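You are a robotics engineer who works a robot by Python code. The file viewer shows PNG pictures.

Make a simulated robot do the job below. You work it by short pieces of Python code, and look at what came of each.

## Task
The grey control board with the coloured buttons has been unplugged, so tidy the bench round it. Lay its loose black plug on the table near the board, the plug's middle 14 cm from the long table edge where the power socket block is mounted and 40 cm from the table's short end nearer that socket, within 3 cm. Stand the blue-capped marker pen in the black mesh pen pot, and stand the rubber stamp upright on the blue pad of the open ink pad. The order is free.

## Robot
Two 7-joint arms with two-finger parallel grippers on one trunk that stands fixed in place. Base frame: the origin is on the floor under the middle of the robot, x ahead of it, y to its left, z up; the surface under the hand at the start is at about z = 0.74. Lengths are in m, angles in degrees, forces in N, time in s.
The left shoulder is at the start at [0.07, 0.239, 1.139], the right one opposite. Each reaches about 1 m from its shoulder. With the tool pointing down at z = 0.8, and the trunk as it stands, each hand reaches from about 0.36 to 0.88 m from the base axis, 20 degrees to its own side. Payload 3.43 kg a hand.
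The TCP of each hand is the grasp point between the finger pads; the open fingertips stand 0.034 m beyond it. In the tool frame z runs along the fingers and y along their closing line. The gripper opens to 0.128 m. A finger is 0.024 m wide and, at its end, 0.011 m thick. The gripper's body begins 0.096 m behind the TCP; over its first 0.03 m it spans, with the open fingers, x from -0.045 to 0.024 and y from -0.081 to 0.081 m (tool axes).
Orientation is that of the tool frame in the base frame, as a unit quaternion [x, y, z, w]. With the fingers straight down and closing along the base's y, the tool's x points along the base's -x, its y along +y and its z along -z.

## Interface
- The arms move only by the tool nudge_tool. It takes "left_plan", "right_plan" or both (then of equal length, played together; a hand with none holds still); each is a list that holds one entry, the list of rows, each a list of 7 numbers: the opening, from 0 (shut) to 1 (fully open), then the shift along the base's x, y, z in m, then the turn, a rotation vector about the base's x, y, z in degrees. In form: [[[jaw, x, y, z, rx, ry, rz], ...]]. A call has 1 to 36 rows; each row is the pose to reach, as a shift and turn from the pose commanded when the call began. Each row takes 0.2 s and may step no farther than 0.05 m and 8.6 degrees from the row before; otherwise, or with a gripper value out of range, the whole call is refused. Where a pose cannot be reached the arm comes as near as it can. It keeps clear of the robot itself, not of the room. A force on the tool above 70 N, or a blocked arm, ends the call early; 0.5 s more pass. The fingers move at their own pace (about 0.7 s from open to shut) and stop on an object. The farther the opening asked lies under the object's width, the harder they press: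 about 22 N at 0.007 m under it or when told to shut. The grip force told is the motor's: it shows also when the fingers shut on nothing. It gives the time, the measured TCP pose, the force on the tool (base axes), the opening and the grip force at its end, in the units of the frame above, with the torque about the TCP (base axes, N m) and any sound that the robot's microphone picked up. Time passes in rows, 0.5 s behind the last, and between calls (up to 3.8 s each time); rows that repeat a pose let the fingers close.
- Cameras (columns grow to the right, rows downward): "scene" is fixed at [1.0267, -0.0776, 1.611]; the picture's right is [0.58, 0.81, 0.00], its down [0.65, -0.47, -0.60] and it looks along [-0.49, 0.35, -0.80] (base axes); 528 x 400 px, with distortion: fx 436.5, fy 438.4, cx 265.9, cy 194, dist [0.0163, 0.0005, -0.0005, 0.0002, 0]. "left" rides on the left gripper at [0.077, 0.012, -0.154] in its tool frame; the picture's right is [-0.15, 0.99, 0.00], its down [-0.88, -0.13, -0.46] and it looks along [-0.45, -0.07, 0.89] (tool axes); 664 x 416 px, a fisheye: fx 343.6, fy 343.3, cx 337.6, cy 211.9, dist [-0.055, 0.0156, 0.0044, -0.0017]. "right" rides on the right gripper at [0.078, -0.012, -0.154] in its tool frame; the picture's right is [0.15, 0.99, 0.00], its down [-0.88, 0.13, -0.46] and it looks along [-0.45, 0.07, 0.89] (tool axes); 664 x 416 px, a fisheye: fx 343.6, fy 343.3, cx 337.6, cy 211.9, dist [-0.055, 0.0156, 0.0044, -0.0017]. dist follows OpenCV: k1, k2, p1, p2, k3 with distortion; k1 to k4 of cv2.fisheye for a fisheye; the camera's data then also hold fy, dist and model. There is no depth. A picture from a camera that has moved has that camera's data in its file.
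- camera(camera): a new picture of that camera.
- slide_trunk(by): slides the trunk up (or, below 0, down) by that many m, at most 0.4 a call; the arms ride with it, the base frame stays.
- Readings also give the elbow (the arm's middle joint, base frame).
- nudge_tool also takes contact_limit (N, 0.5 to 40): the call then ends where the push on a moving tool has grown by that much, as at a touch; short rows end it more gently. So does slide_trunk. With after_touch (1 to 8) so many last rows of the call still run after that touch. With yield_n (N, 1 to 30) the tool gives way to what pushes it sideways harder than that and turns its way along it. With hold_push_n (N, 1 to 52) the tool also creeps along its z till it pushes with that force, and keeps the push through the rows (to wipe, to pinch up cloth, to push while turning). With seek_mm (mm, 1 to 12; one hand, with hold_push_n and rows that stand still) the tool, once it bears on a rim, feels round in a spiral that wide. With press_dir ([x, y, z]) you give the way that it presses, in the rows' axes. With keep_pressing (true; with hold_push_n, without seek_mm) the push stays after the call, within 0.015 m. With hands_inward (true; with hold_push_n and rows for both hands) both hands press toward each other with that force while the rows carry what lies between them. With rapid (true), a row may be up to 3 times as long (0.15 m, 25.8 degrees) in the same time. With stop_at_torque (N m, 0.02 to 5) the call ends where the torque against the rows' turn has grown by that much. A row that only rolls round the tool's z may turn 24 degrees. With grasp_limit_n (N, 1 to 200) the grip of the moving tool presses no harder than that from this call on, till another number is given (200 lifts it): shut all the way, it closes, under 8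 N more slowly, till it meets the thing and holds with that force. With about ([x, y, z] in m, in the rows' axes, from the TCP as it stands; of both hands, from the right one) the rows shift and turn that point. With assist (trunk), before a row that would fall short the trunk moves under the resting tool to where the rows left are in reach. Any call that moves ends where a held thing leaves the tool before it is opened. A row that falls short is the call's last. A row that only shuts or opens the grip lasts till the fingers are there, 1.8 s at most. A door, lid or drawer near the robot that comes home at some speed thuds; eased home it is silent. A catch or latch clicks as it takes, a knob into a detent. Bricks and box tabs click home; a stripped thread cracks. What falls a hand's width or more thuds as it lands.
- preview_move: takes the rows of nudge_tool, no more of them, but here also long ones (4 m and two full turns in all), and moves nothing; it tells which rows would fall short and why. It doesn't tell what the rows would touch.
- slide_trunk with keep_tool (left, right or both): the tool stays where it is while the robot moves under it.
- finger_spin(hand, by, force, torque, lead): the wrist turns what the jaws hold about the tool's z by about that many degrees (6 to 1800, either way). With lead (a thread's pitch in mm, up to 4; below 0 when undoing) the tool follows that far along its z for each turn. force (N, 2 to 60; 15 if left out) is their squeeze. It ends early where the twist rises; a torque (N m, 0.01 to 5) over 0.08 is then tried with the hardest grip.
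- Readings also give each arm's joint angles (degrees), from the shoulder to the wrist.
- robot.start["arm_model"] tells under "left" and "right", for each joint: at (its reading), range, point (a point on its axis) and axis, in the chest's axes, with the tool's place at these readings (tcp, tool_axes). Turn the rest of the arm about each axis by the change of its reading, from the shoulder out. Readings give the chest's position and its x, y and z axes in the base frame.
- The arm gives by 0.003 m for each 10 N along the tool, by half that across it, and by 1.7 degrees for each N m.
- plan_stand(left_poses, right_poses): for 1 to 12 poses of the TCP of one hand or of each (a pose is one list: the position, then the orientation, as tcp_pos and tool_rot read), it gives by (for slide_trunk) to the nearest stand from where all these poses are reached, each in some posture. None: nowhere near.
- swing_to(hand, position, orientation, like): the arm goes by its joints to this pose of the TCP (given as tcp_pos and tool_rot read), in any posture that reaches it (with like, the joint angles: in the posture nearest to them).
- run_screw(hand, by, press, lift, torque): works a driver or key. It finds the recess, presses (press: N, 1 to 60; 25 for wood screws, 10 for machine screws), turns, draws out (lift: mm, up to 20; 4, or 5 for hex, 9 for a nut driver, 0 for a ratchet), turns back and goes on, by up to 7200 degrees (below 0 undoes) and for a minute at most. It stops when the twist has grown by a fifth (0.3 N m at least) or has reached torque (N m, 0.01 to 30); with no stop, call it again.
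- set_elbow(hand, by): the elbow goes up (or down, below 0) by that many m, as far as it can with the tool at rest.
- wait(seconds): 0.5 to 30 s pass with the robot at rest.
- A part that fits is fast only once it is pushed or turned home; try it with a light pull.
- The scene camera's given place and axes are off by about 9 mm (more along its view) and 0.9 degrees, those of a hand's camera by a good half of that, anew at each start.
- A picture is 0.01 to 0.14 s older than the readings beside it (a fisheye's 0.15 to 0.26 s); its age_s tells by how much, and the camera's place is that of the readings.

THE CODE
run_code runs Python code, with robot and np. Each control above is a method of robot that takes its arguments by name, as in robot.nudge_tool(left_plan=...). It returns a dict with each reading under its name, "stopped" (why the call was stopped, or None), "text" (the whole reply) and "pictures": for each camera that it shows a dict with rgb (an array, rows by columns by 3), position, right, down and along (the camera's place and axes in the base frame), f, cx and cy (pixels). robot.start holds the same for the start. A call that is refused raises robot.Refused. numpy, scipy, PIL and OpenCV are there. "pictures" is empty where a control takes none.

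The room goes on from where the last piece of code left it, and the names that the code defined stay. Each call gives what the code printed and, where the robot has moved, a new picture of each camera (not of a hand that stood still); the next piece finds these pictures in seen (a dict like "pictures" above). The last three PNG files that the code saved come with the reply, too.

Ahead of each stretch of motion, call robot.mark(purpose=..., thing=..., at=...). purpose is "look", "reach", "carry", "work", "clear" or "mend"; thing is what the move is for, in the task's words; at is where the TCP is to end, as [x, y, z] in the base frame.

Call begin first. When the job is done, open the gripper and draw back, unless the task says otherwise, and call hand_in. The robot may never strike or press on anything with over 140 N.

Request:
begin()

```text
The code runs in /workdir/runs/start0.
time_s: 0.0
left_tcp_pos: [0.5248, 0.4991, 1.1263]
left_tool_rot: [0.0, 1.0, 0.001, 0.0]
left_contact_force: [-0.1, 0.1, -0.7]
left_torque: [-0.02, 0.01, -0.01]
left_grip_width: 0.1279
left_grasp_force: 0.0
left_joint angles: [-21.9, 124.5, 26.5, 96.0, 121.5, -87.1, 19.8]
left_elbow: [0.1862, 0.5852, 1.3638]
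right_tcp_pos: [0.7168, -0.0859, 1.0823]
right_tool_rot: [0.0, 1.0, -0.001, -0.001]
right_contact_force: [-0.4, 0.2, 0.0]
right_torque: [0.0, -0.02, 0.0]
right_grip_width: 0.1279
right_grasp_force: 0.0
right_joint angles: [100.5, 14.7, -78.7, 64.3, -86.8, 106.8, -129.0]
right_elbow: [0.4858, -0.3193, 1.222]
trunk travel left (down, up): [-0.619, 0.321]
chest position: [0.0056, 0.002, 1.1389]
chest axes: [[1.0, 0.0, -0.0041], [0.0, 1.0, -0.0015], [0.0041, 0.0015, 1.0]]
at 0 s; pictures: scene, right, left
```

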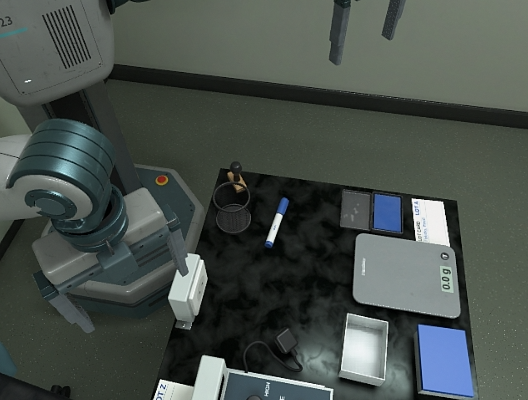

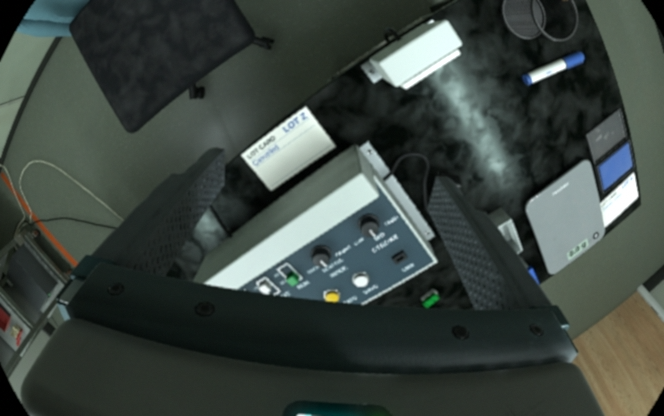

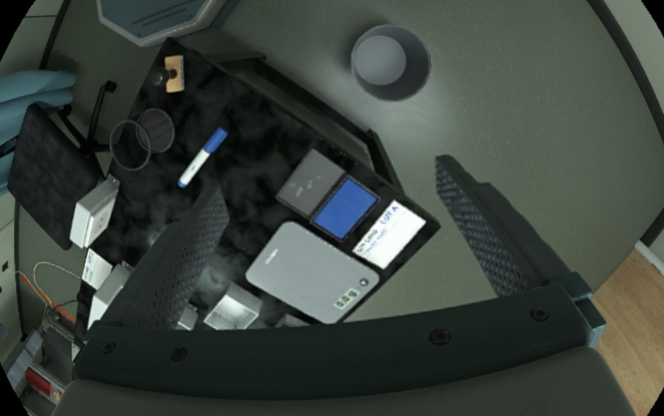

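```python
import cv2, os
from PIL import Image
print(os.getcwd())
S=robot.start
print(S.keys())
for k,p in S['pictures'].items():
    print(k,{a:b for a,b in p.items() if a!='rgb'})
    im=Image.fromarray(p['rgb']); im.resize((im.width*3,im.height*3),Image.LANCZOS).save(f'{k}0.png')
print(S['arm_model'])
```

```text
/workdir/runs/start0
dict_keys(['stopped', 'text', 'time_s', 'left_tcp_pos', 'left_tool_rot', 'left_contact_force', 'left_torque', 'left_grip_width', 'left_grasp_force', 'left_joint angles', 'left_elbow', 'right_tcp_pos', 'right_tool_rot', 'right_contact_force', 'right_torque', 'right_grip_width', 'right_grasp_force', 'right_joint angles', 'right_elbow', 'trunk travel left (down, up)', 'chest position', 'chest axes', 'pictures', 'arm_model'])
scene {'position': array([ 1.0267, -0.0776,  1.611 ]), 'right': array([0.5801, 0.8146, 0.    ]), 'down': array([ 0.6532, -0.4652, -0.5974]), 'along': array([-0.4866,  0.3466, -0.8019]), 'f': 436.5, 'cx': 265.9, 'cy': 194.0, 'fy': 438.4, 'dist': array([ 0.0163,  0.0005, -0.0005,  0.0002,  0.    ]), 'model': 'radial', 'age_s': 0.131}
right {'position': array([ 0.6394, -0.0982,  1.2357]), 'right': array([-0.1456,  0.9893, -0.001 ]), 'down': array([0.8811, 0.1302, 0.4545]), 'along': array([ 0.4498,  0.0654, -0.8907]), 'f': 343.6, 'cx': 337.6, 'cy': 211.9, 'fy': 343.3, 'dist': array([-0.055 ,  0.0156,  0.0044, -0.0017]), 'model': 'fisheye', 'age_s': 0.169}
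left {'position': array([0.4469, 0.5106, 1.2811]), 'right': array([ 0.1453,  0.9894, -0.0012]), 'down': array([ 0.8809, -0.1288,  0.4554]), 'along': array([ 0.4504, -0.0672, -0.8903]), 'f': 343.6, 'cx': 337.6, 'cy': 211.9, 'fy': 343.3, 'dist': array([-0.055 ,  0.0156,  0.0044, -0.0017]), 'model': 'fisheye', 'age_s': 0.215}
{'left': {'at': [-21.91, 124.51, 26.53, 95.97, 121.5, -87.13, 19.78], 'range': [[-66.0, 170.0], [-23.0, 147.0], [-147.0, 147.0], [2.0, 144.0], [-164.0, 164.0], [-115.0, 115.0], [-172.0, 172.0]], 'point': [[0.0653, 0.1616, 0.0009], [0.0653, 0.2377, 0.001], [0.0922, 0.3435, 0.0688], [0.1865, 0.5821, 0.2275], [0.2979, 0.5717, 0.2399], [0.5131, 0.4945, 0.2299], [0.5135, 0.4946, 0.1749]], 'axis': [[0.0, -1.0, -0.0015], [0.9293, 0.0006, -0.3693], [-0.2092, -0.8232, -0.5278], [0.1428, 0.5082, -0.8493], [-0.9404, 0.3373, 0.0437], [-0.3378, -0.9412, -0.0047], [-0.0076, -0.0023, 1.0]], 'slides': [False, False, False, False, False, False, False], 'tcp': [0.5149, 0.495, -0.0061], 'tool_axes': [[-1.0, -0.0005, -0.0076], [-0.0006, 1.0, 0.0023], [0.0076, 0.0023, -1.0]]}, 'right': {'at': [100.45, 14.74, -78.7, 64.26, -86.85, 106.75, -128.99], 'range': [[-66.0, 170.0], [-23.0, 147.0], [-147.0, 147.0], [2.0, 144.0], [-164.0, 164.0], [-115.0, 115.0], [-172.0, 172.0]], 'point': [[0.0653, -0.165, 0.0004], [0.0653, -0.2411, 0.0003], [0.1874, -0.2739, 0.0233], [0.4792, -0.3193, 0.0848], [0.5689, -0.2601, 0.1183], [0.7064, -0.09, 0.1856], [0.7068, -0.0899, 0.1306]], 'axis': [[0.0, -1.0, -0.0015], [0.1855, 0.0015, -0.9826], [0.9503, -0.2546, 0.179], [-0.2309, -0.1909, 0.9541], [0.6007, 0.7434, 0.2941], [-0.7769, 0.6296, -0.0044], [0.0073, 0.002, -1.0]], 'slides': [False, False, False, False, False, False, False], 'tcp': [0.7082, -0.0895, -0.0503], 'tool_axes': [[-1.0, 0.0006,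 -0.0073], [0.0006, 1.0, 0.002], [0.0073, 0.002, -1.0]]}}
at 0 s; pictures: scene0.png, right0.png, left0.png
```

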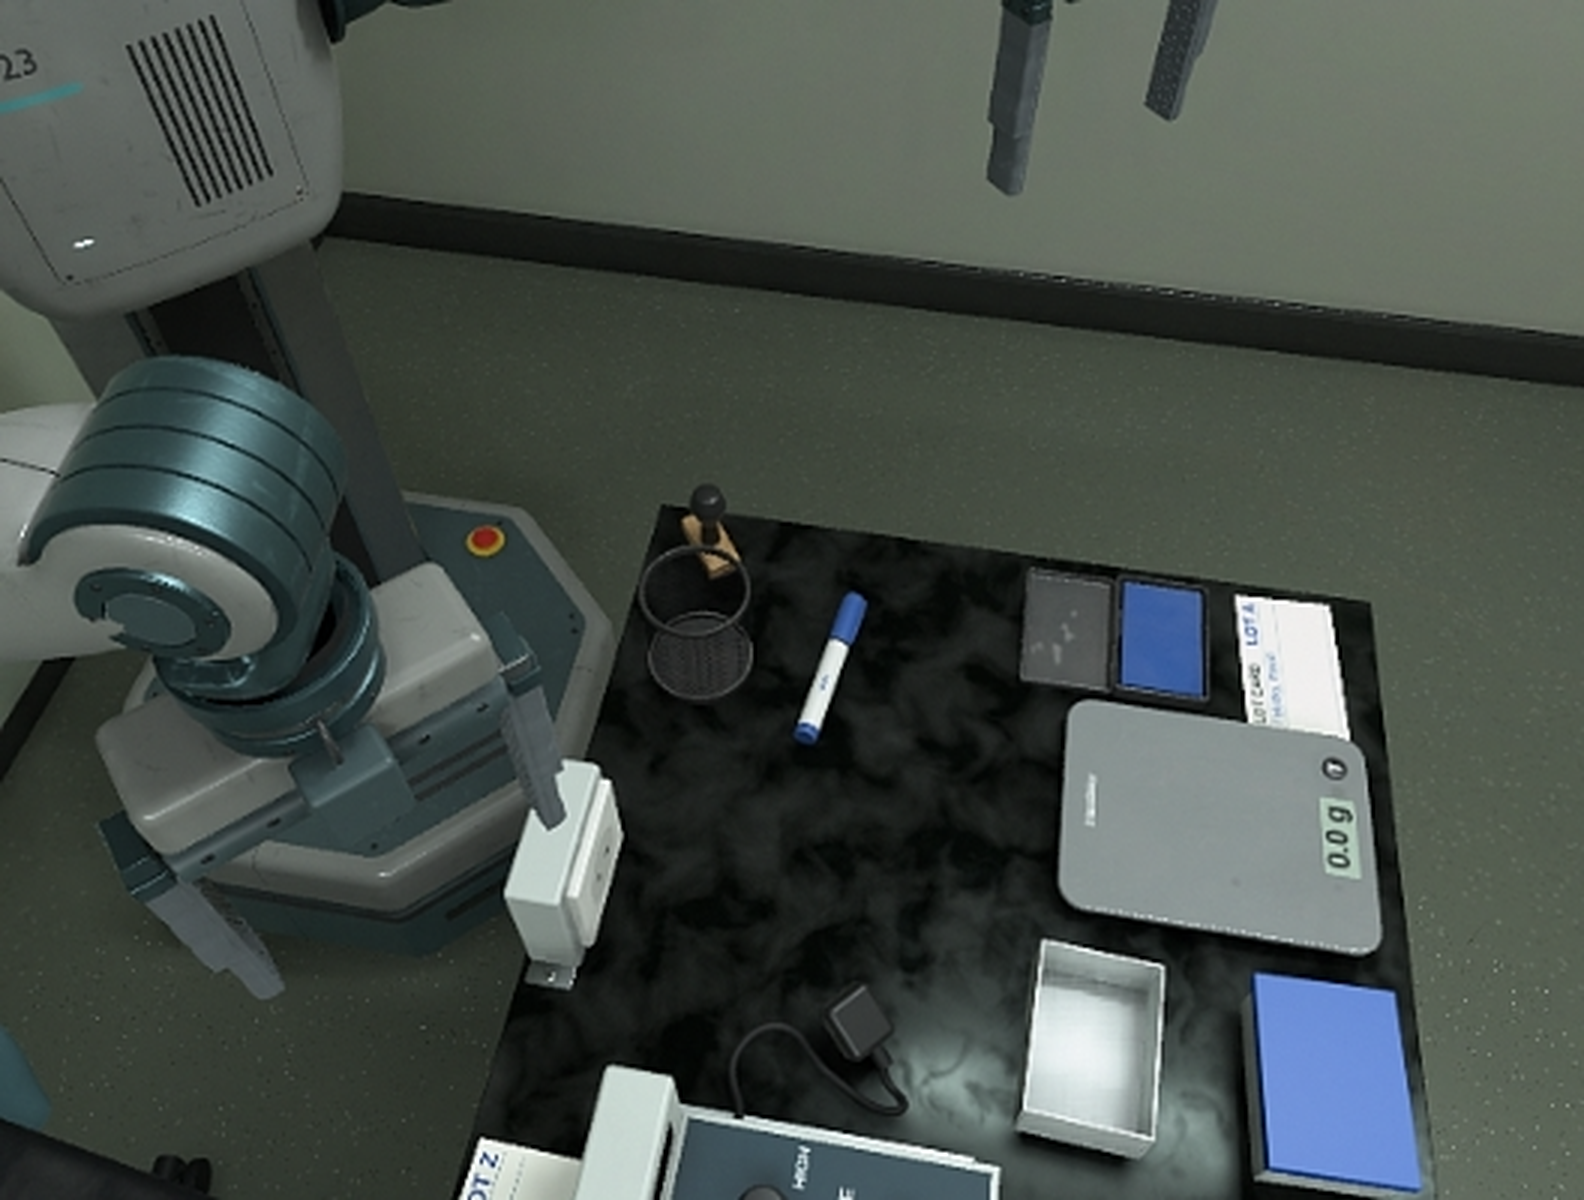

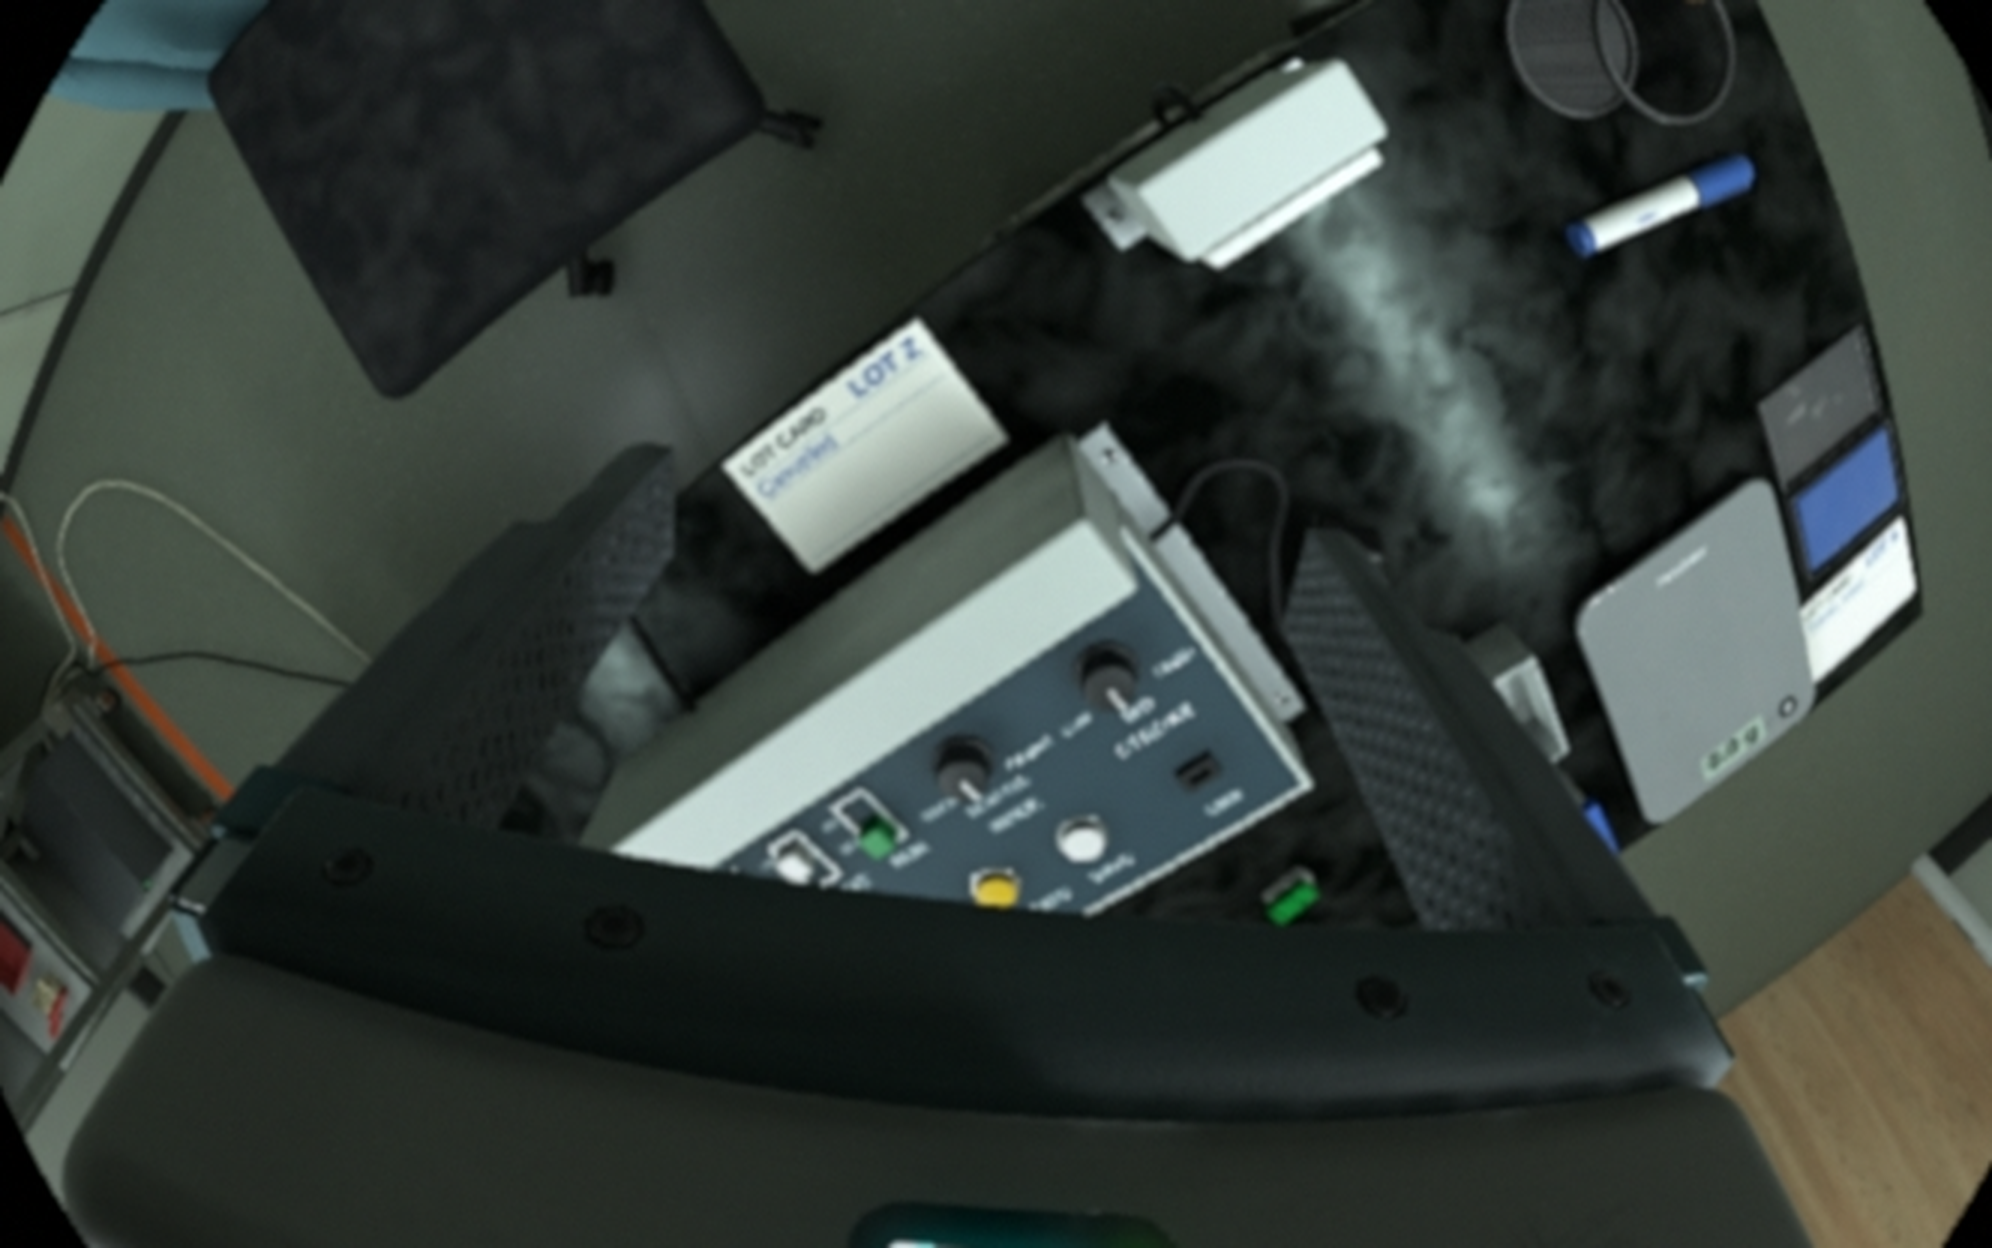

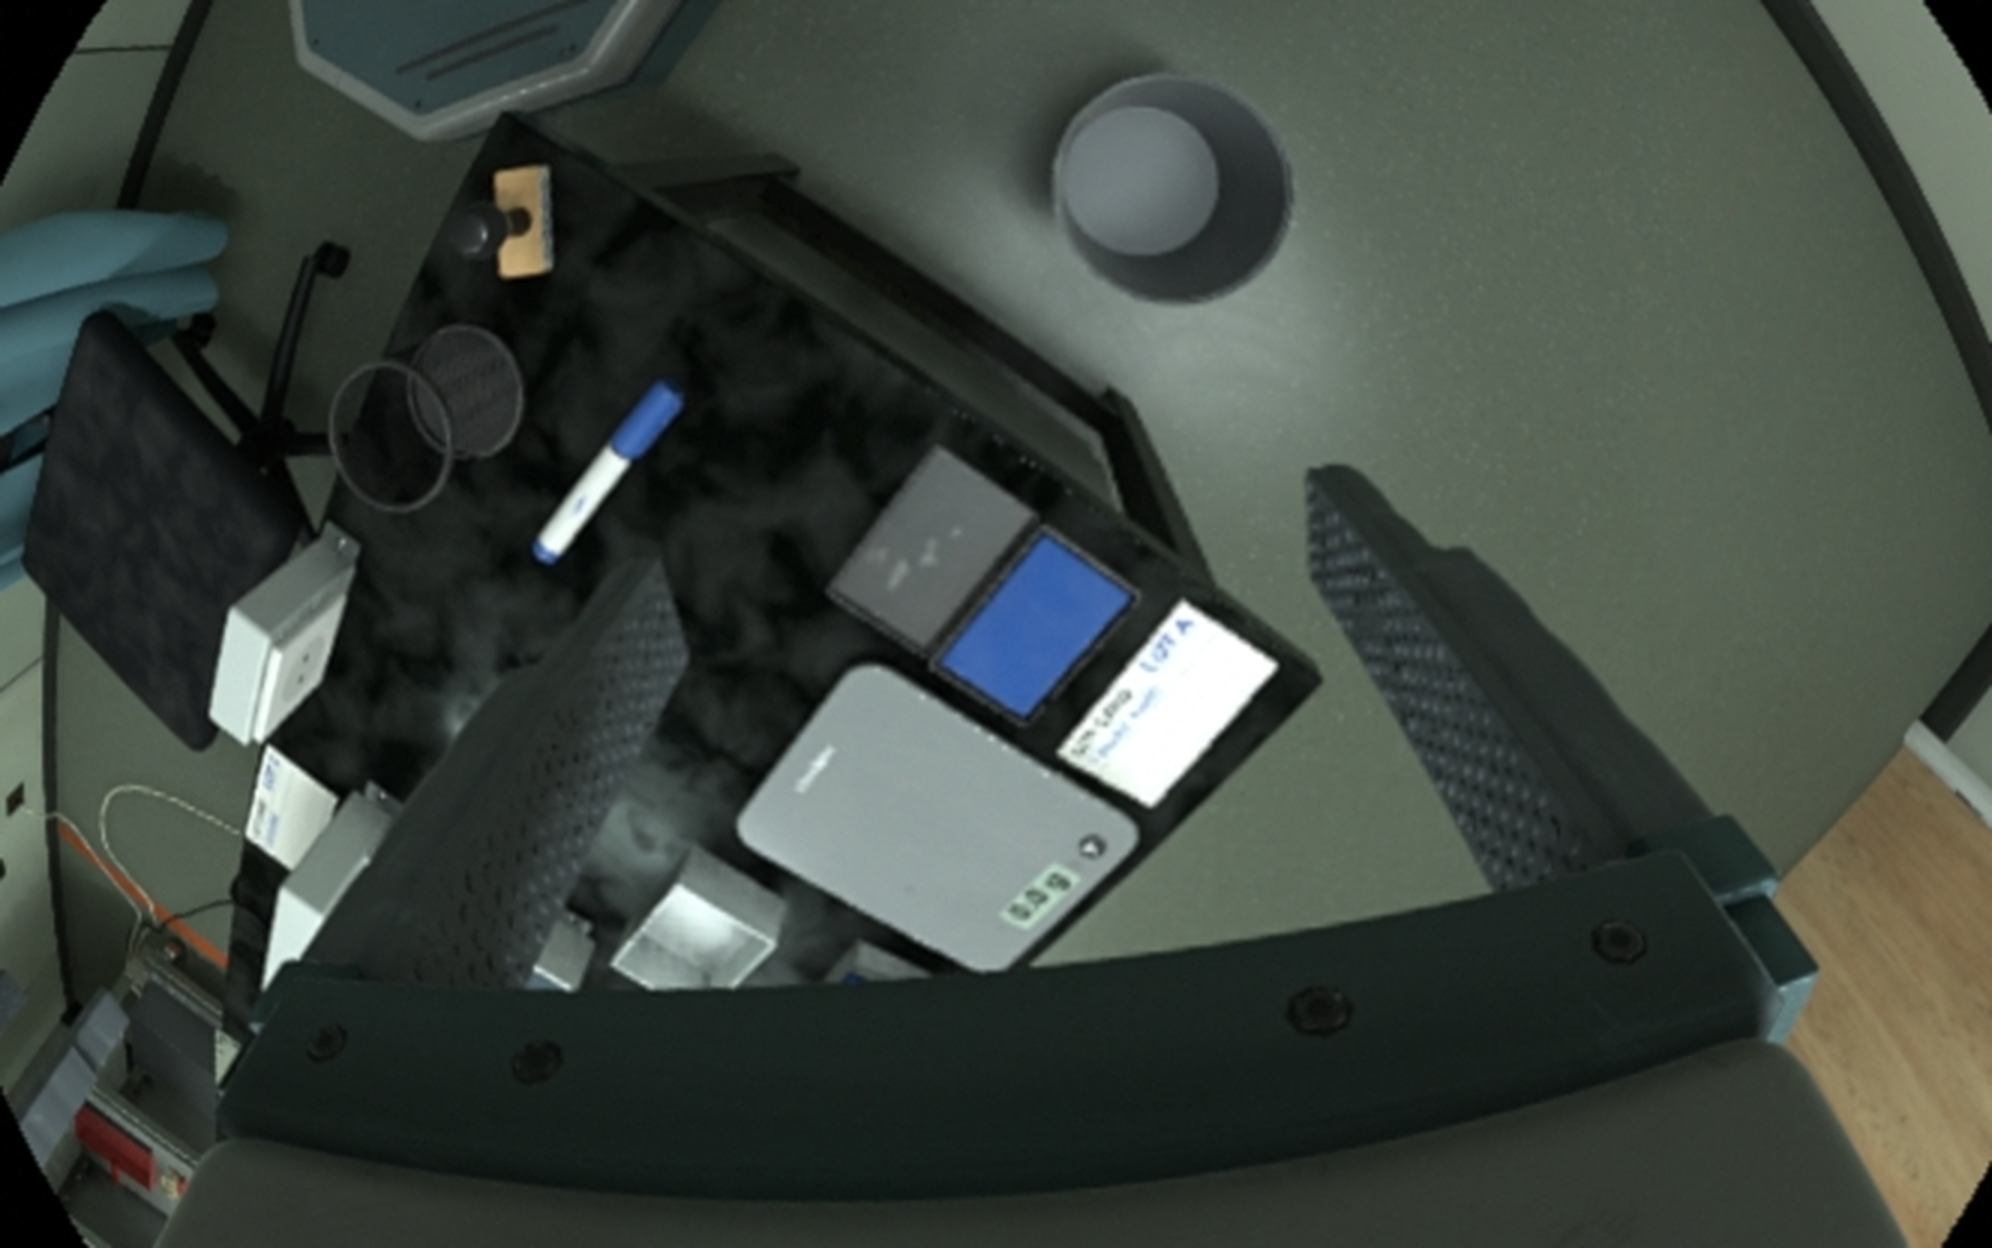

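```python
from scipy.spatial.transform import Rotation as R, Slerp
from scipy.optimize import least_squares
np.set_printoptions(precision=4,suppress=True,linewidth=160)
def Kof(p): return np.array([[p['f'],0,p['cx']],[0,p['fy'],p['cy']],[0,0,1.]])
def Rof(p):
    M=np.array([p['right'],p['down'],p['along']]).T
    u,s,vt=np.linalg.svd(M); return u@vt
def ray(p,uv):
    uv=np.array(uv,float).reshape(-1,1,2)
    if p['model']=='fisheye': n=cv2.fisheye.undistortPoints(uv,Kof(p),np.array(p['dist']).reshape(4,1))
    else: n=cv2.undistortPoints(uv,Kof(p),np.array(p['dist']))
    n=n.reshape(-1,2); d=np.c_[n,np.ones(len(n))]@Rof(p).T
    d/=np.linalg.norm(d,axis=1)[:,None]
    return d.squeeze()
def proj(p,X):
    X=np.array(X,float).reshape(-1,3); c=(X-p['position'])@Rof(p)
    if p['model']=='fisheye':
        r=np.hypot(c[:,0],c[:,1]); th=np.arctan2(r,c[:,2]); k=p['dist']
        td=th*(1+k[0]*th**2+k[1]*th**4+k[2]*th**6+k[3]*th**8)
        s=td/np.maximum(r,1e-9)
        uv=np.c_[p['f']*c[:,0]*s+p['cx'],p['fy']*c[:,1]*s+p['cy']]
    else:
        uv=cv2.projectPoints(c.reshape(-1,1,3),np.zeros(3),np.zeros(3),Kof(p),np.array(p['dist']))[0].reshape(-1,2)
    return uv.squeeze()
def onz(p,uv,z):
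    d=np.atleast_2d(ray(p,uv)); t=(z-p['position'][2])/d[:,2]
    return (p['position']+d*t[:,None]).squeeze()
def tri(obs):
    A=np.zeros((3,3));b=np.zeros(3)
    for p,uv in obs:
        d=ray(p,uv);M=np.eye(3)-np.outer(d,d);A+=M;b+=M@p['position']
    X=np.linalg.solve(A,b)
    return X,[np.round(proj(p,X)-uv,1) for p,uv in obs]
def avgpic(c,n=8):
    ps=[robot.camera(camera=c)['pictures'][c] for i in range(n)]
    p=dict(ps[-1]); p['rgb']=np.mean([q['rgb'].astype(float) for q in ps],0); return p
def crop(p,x0,y0,x1,y1,s,name,gamma=1.0,pts=None,grid=10):
    a=np.clip(p['rgb'].astype(float)/255,0,1)**gamma*255
    a=a[y0:y1,x0:x1].astype(np.float32)
    a=np.clip(cv2.resize(a,None,fx=s,fy=s,interpolation=cv2.INTER_CUBIC),0,255).astype(np.uint8).copy()
    if grid:
        for x in range((x0//grid+1)*grid,x1,grid):
            X=int((x-x0+.5)*s); cv2.line(a,(X,0),(X,8),(255,255,0),1); cv2.putText(a,str(x),(X-12,20),0,0.4,(255,255,0),1)
        for y in range((y0//grid+1)*grid,y1,grid):
            Y=int((y-y0+.5)*s); cv2.line(a,(0,Y),(8,Y),(255,255,0),1); cv2.putText(a,str(y),(10,Y+4),0,0.4,(255,255,0),1)
    if pts is not None:
        for u,v in np.array(pts).reshape(-1,2):
            cv2.circle(a,(int((u-x0+.5)*s),int((v-y0+.5)*s)),2,(255,0,0),-1)
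    Image.fromarray(a).save(name)
P0={c:avgpic(c) for c in ['scene','left','right']}
sc,lf,rt=P0['scene'],P0['left'],P0['right']
t3=lambda u,v:((u+.5)/3-.5,(v+.5)/3-.5)
L={'cornerA':{'scene':(661,505),'left':(503,112)},
'cornerB':{'scene':(1371,602),'left':(1323,680),'right':(1922,612)},
'lotA1':{'scene':(1235,596),'left':(1184,600)},
'lotA2':{'scene':(1329,604),'left':(1279,664),'right':(1917,592)},
'lotZ1':{'scene':(481,1137),'left':(270,745),'right':(918,319)},
'pad1':{'scene':(1125,582),'left':(1045,535),'right':(1884,428)},
'pad2':{'scene':(1202,590),'left':(1132,597),'right':(1897,503)},
'pad3':{'scene':(1203,697),'left':(1023,717),'right':(1815,570)},
'pad4':{'scene':(1120,683),'left':(940,662),'right':(1793,503)},
'penend':{'scene':(805,735),'left':(543,552),'right':(1578,241)},
'pencap':{'scene':(856,599),'left':(670,391),'right':(1749,171)},
'knob':{'scene':(707,502),'left':(478,232)},
'potbot':{'scene':(700,655),'left':(465,392),'right':(1572,42)},
'pottop':{'scene':(695,590),'left':(391,436),'right':(1665,42)},
}
for k,o in L.items():
    print(k,*tri([(P0[c],t3(*uv)) for c,uv in o.items()]))
crop(sc,200,150,310,260,10,'a.png',0.6)
crop(sc,230,310,330,390,12,'b.png',0.6)
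crop(lf,100,25,240,195,7,'c.png',0.6)
```

```text
cornerA [0.3606 0.2446 0.7489] [array([-2.1, -1.2]), array([2.7, 2. ])]
cornerB [0.7797 0.6642 0.7287] [array([-4.7,  2. ]), array([ 2.3, -3. ]), array([1.3, 5.1])]
lotA1 [0.7149 0.5762 0.7413] [array([-2.5,  0.4]), array([2.7, 1.9])]
lotA2 [0.7622 0.6336 0.7335] [array([-4. ,  1.4]), array([ 2.1, -2.4]), array([0.9, 4.3])]
lotZ1 [ 0.7292 -0.1256  0.7448] [array([-6.8,  0. ]), array([1.8, 0. ]), array([4.3, 3.4])]
pad1 [0.654  0.502  0.7466] [array([-4.8,  1.7]), array([ 2.9, -2. ]), array([1.9, 4.9])]
pad2 [0.6985 0.546  0.7475] [array([-4.5,  2.3]), array([ 2.7, -1.8]), array([2.1, 4.1])]
pad3 [0.7673 0.4739 0.7487] [array([-5.3,  0.8]), array([ 2.9, -2.2]), array([0.9, 5.5])]
pad4 [0.7242 0.4299 0.7477] [array([-4.7,  2.1]), array([ 2.5, -1.7]), array([2.6, 4.4])]
penend [0.6177 0.2034 0.7498] [array([-5.8,  1.1]), array([ 3. , -0.5]), array([4. , 4.4])]
pencap [0.5386 0.3118 0.7498] [array([-5.1,  0.7]), array([ 3.2, -0.6]), array([2.7, 4.5])]
knob [0.4281 0.2511 0.8137] [array([-2.6, -1.4]), array([3.5, 2.5])]
potbot [0.5101 0.1792 0.7475] [array([-5.4,  1. ]), array([ 2.6, -0.4]), array([4.5, 3.9])]
pottop [0.5119 0.1806 0.8343] [array([-5.5,  1.2]), array([3.4, 0.1]), array([5.1, 3.6])]
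at 0 s; pictures: a.png, b.png, c.png
```

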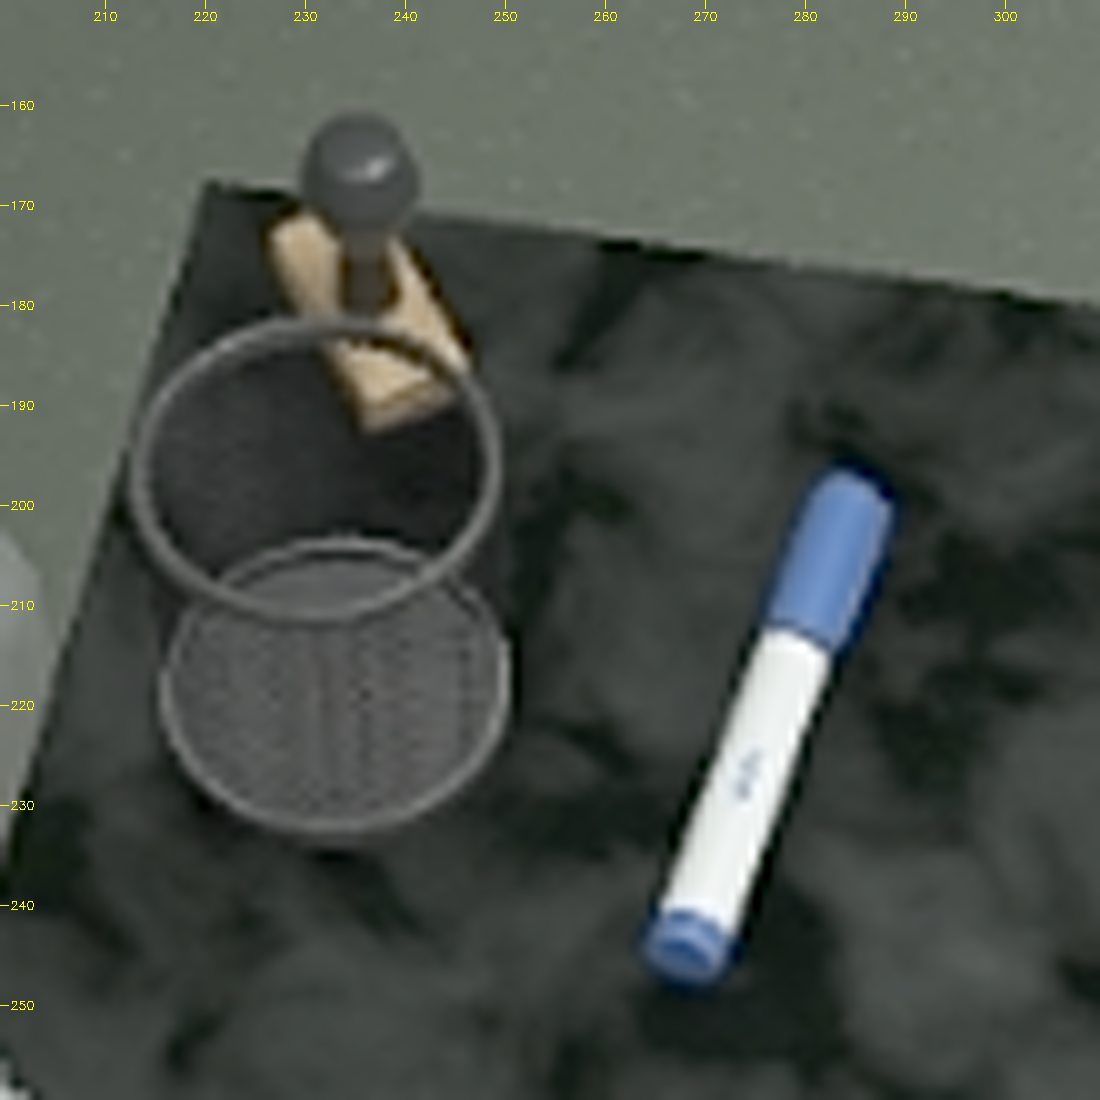

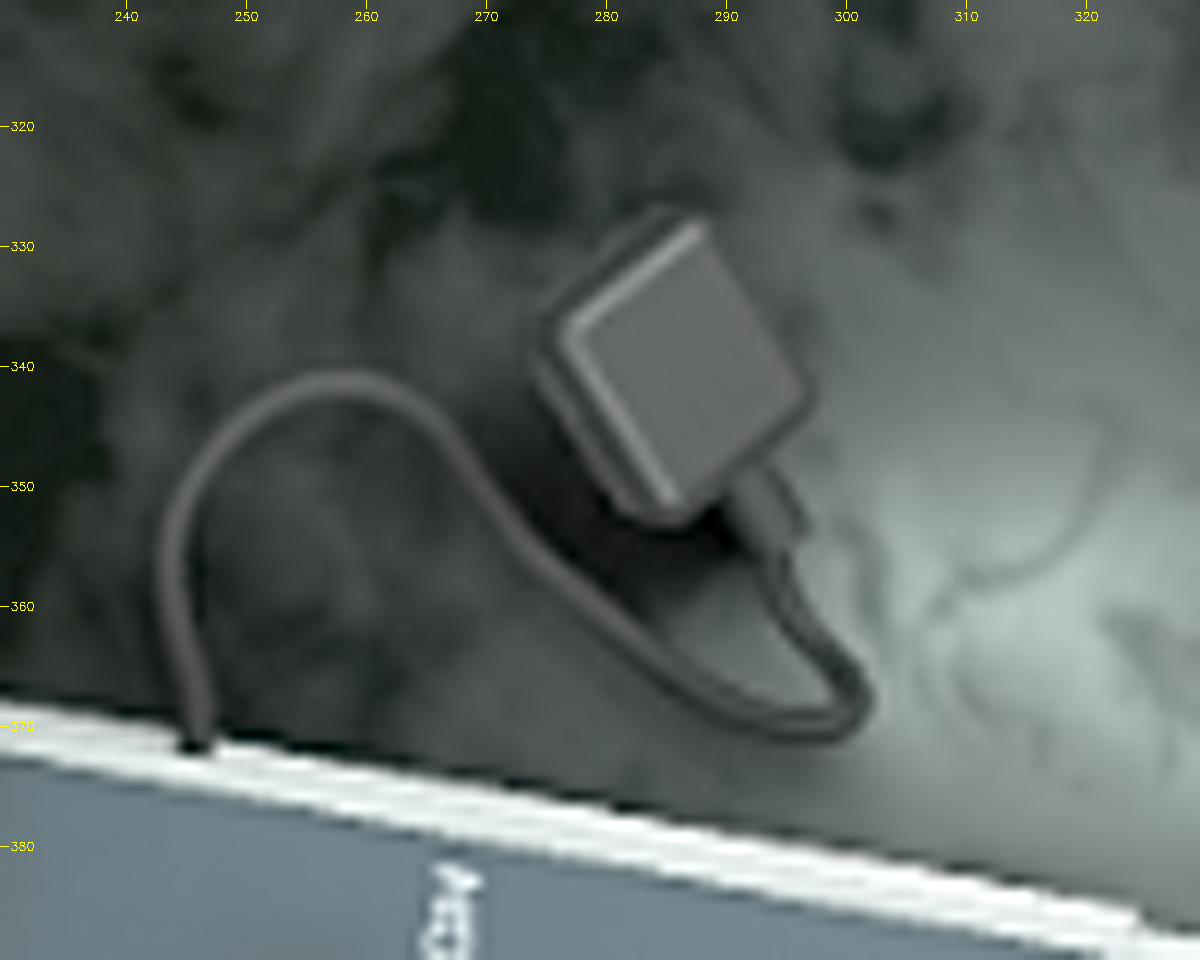

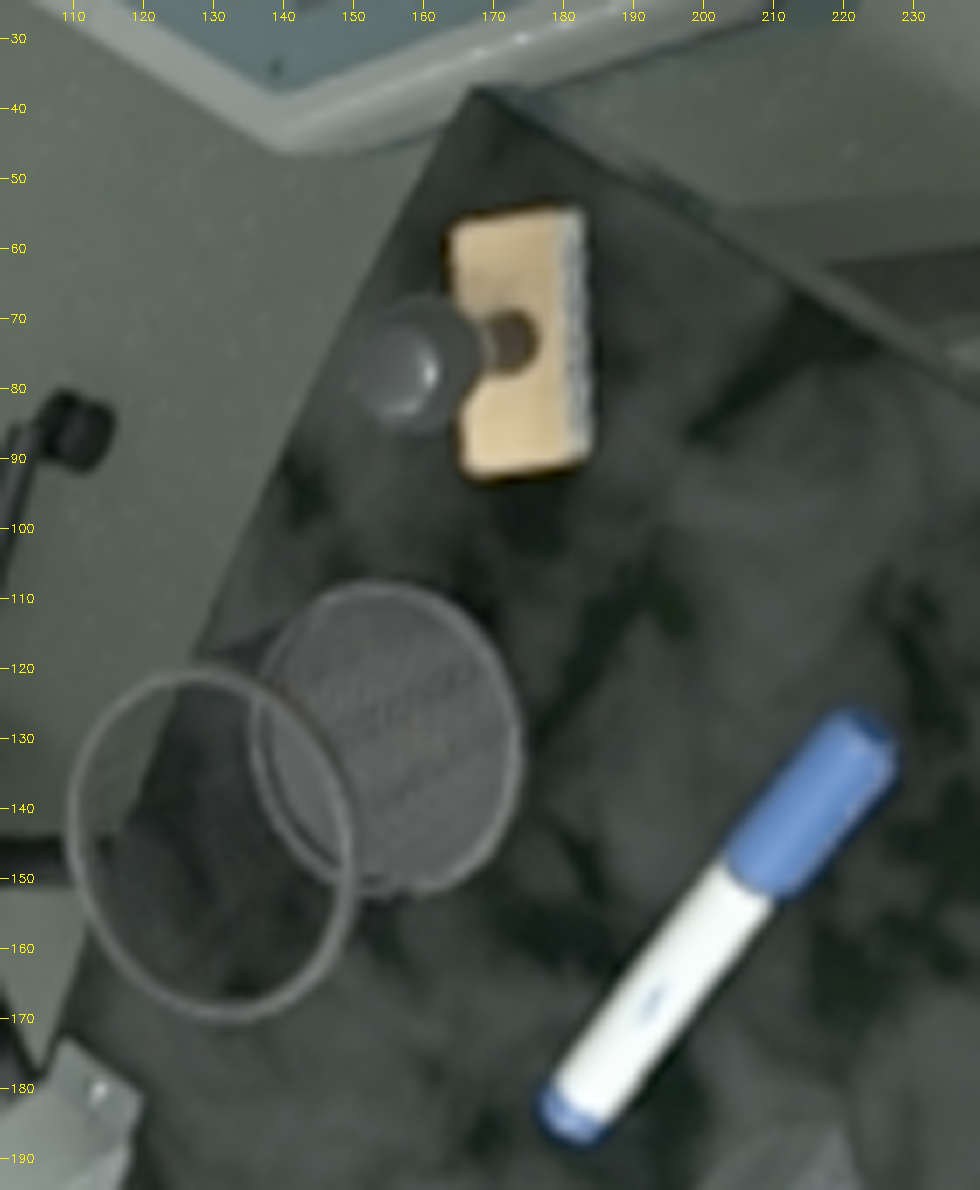

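```python
crop(sc,330,180,470,330,8,'a.png',0.7)
crop(lf,265,140,450,280,7,'b.png',0.7)
crop(rt,570,95,660,240,8,'c.png',0.7)
```

```text
at 0 s; pictures: a.png, b.png, c.png
```

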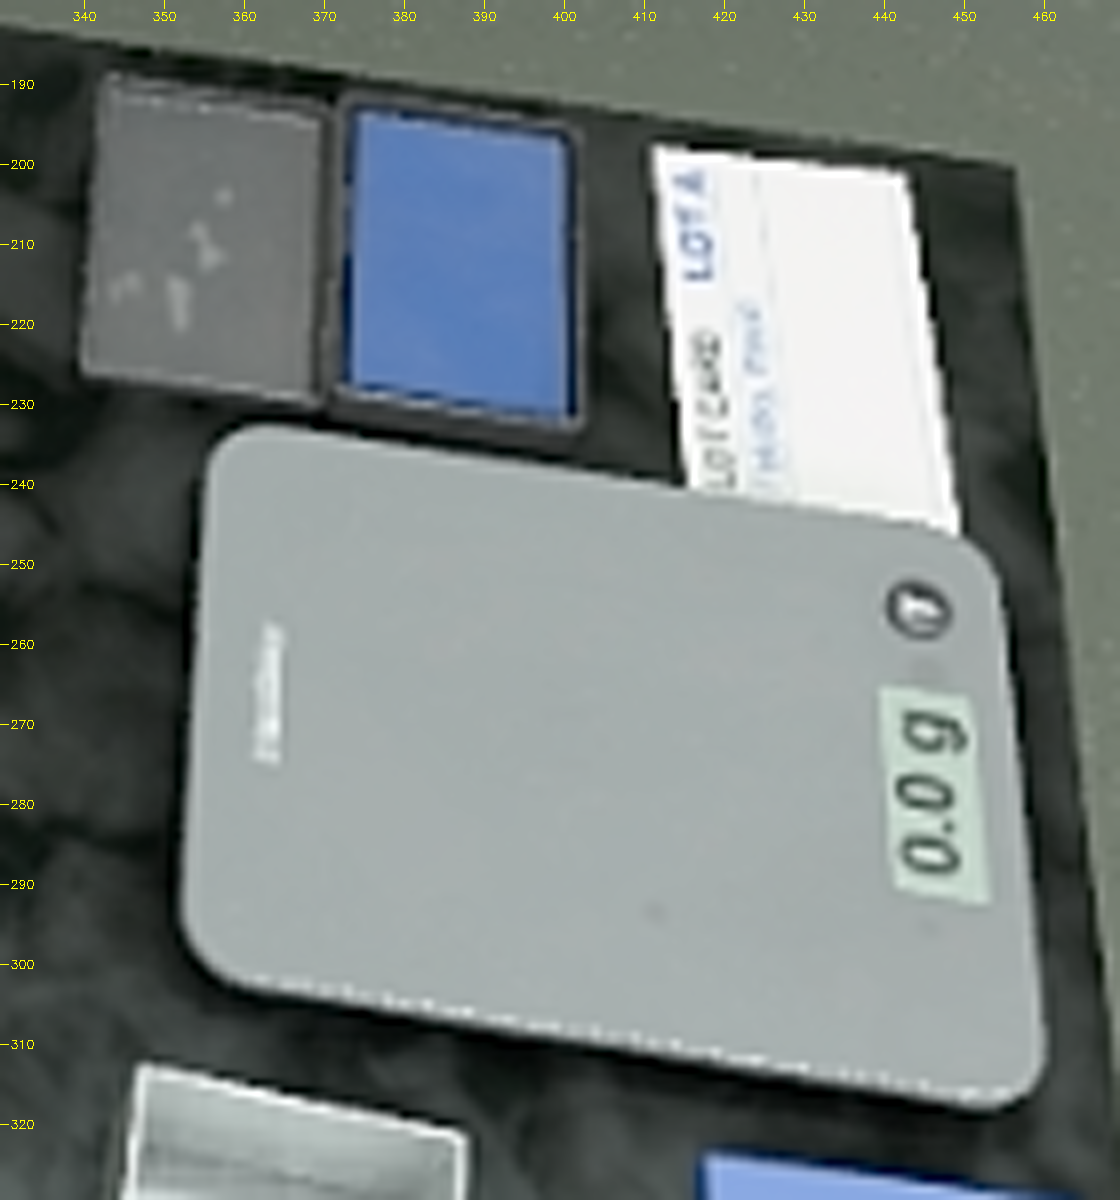

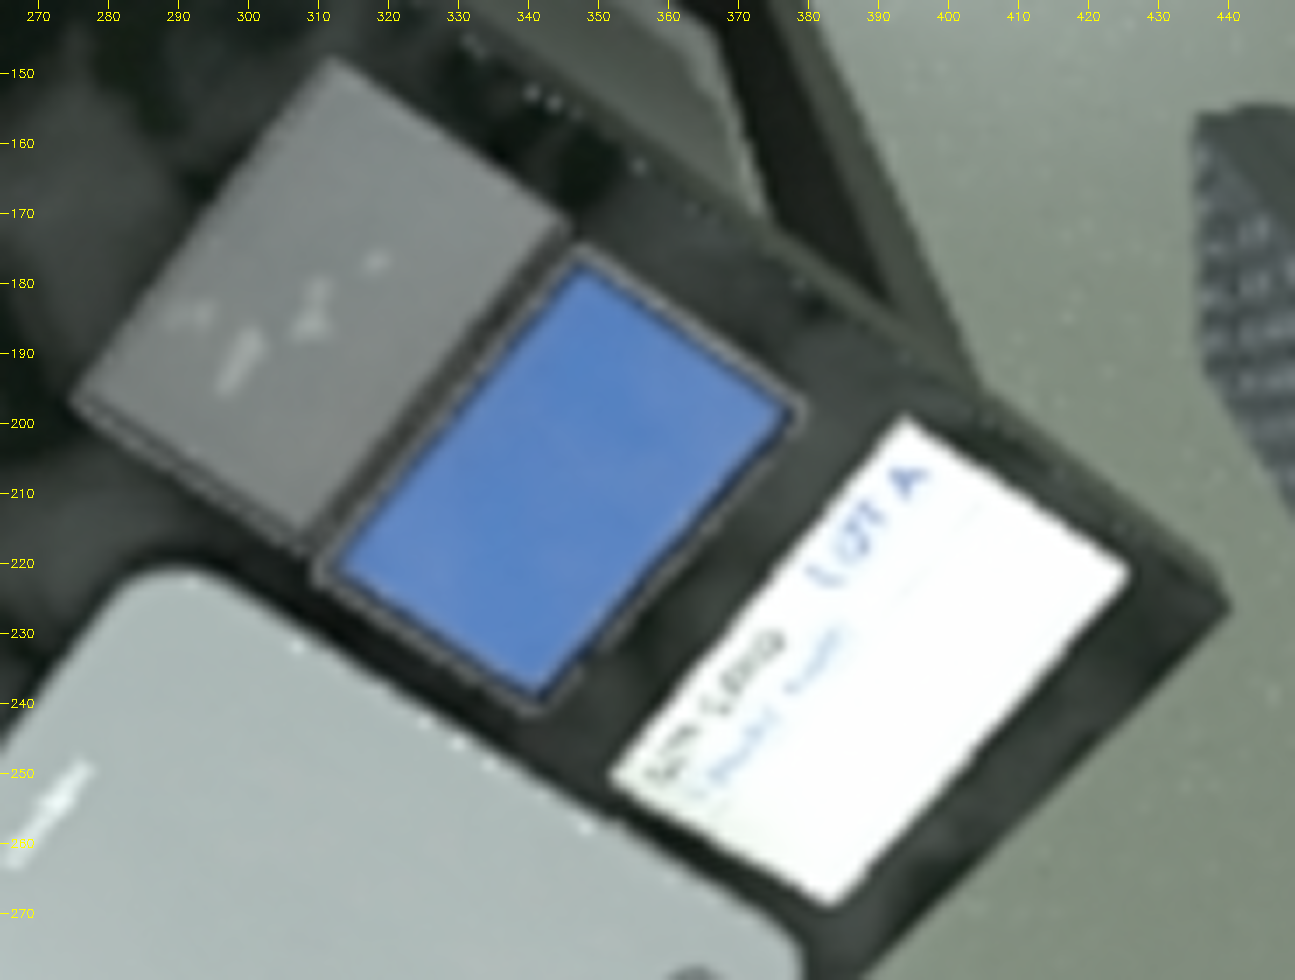

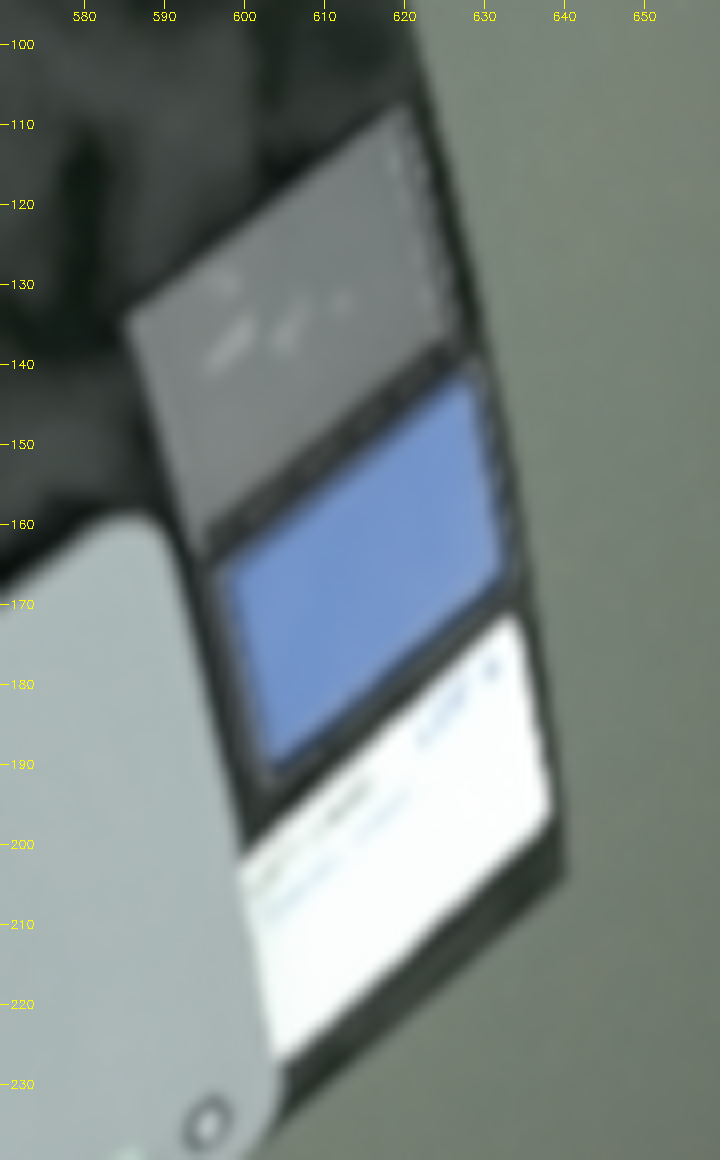

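```python
crop(sc,315,0,420,80,11,'a.png',0.6)
crop(sc,25,195,215,345,7,'b.png',0.6)
crop(rt,230,0,480,200,6,'c.png',0.6)
```

```text
at 0 s; pictures: a.png, b.png, c.png
```

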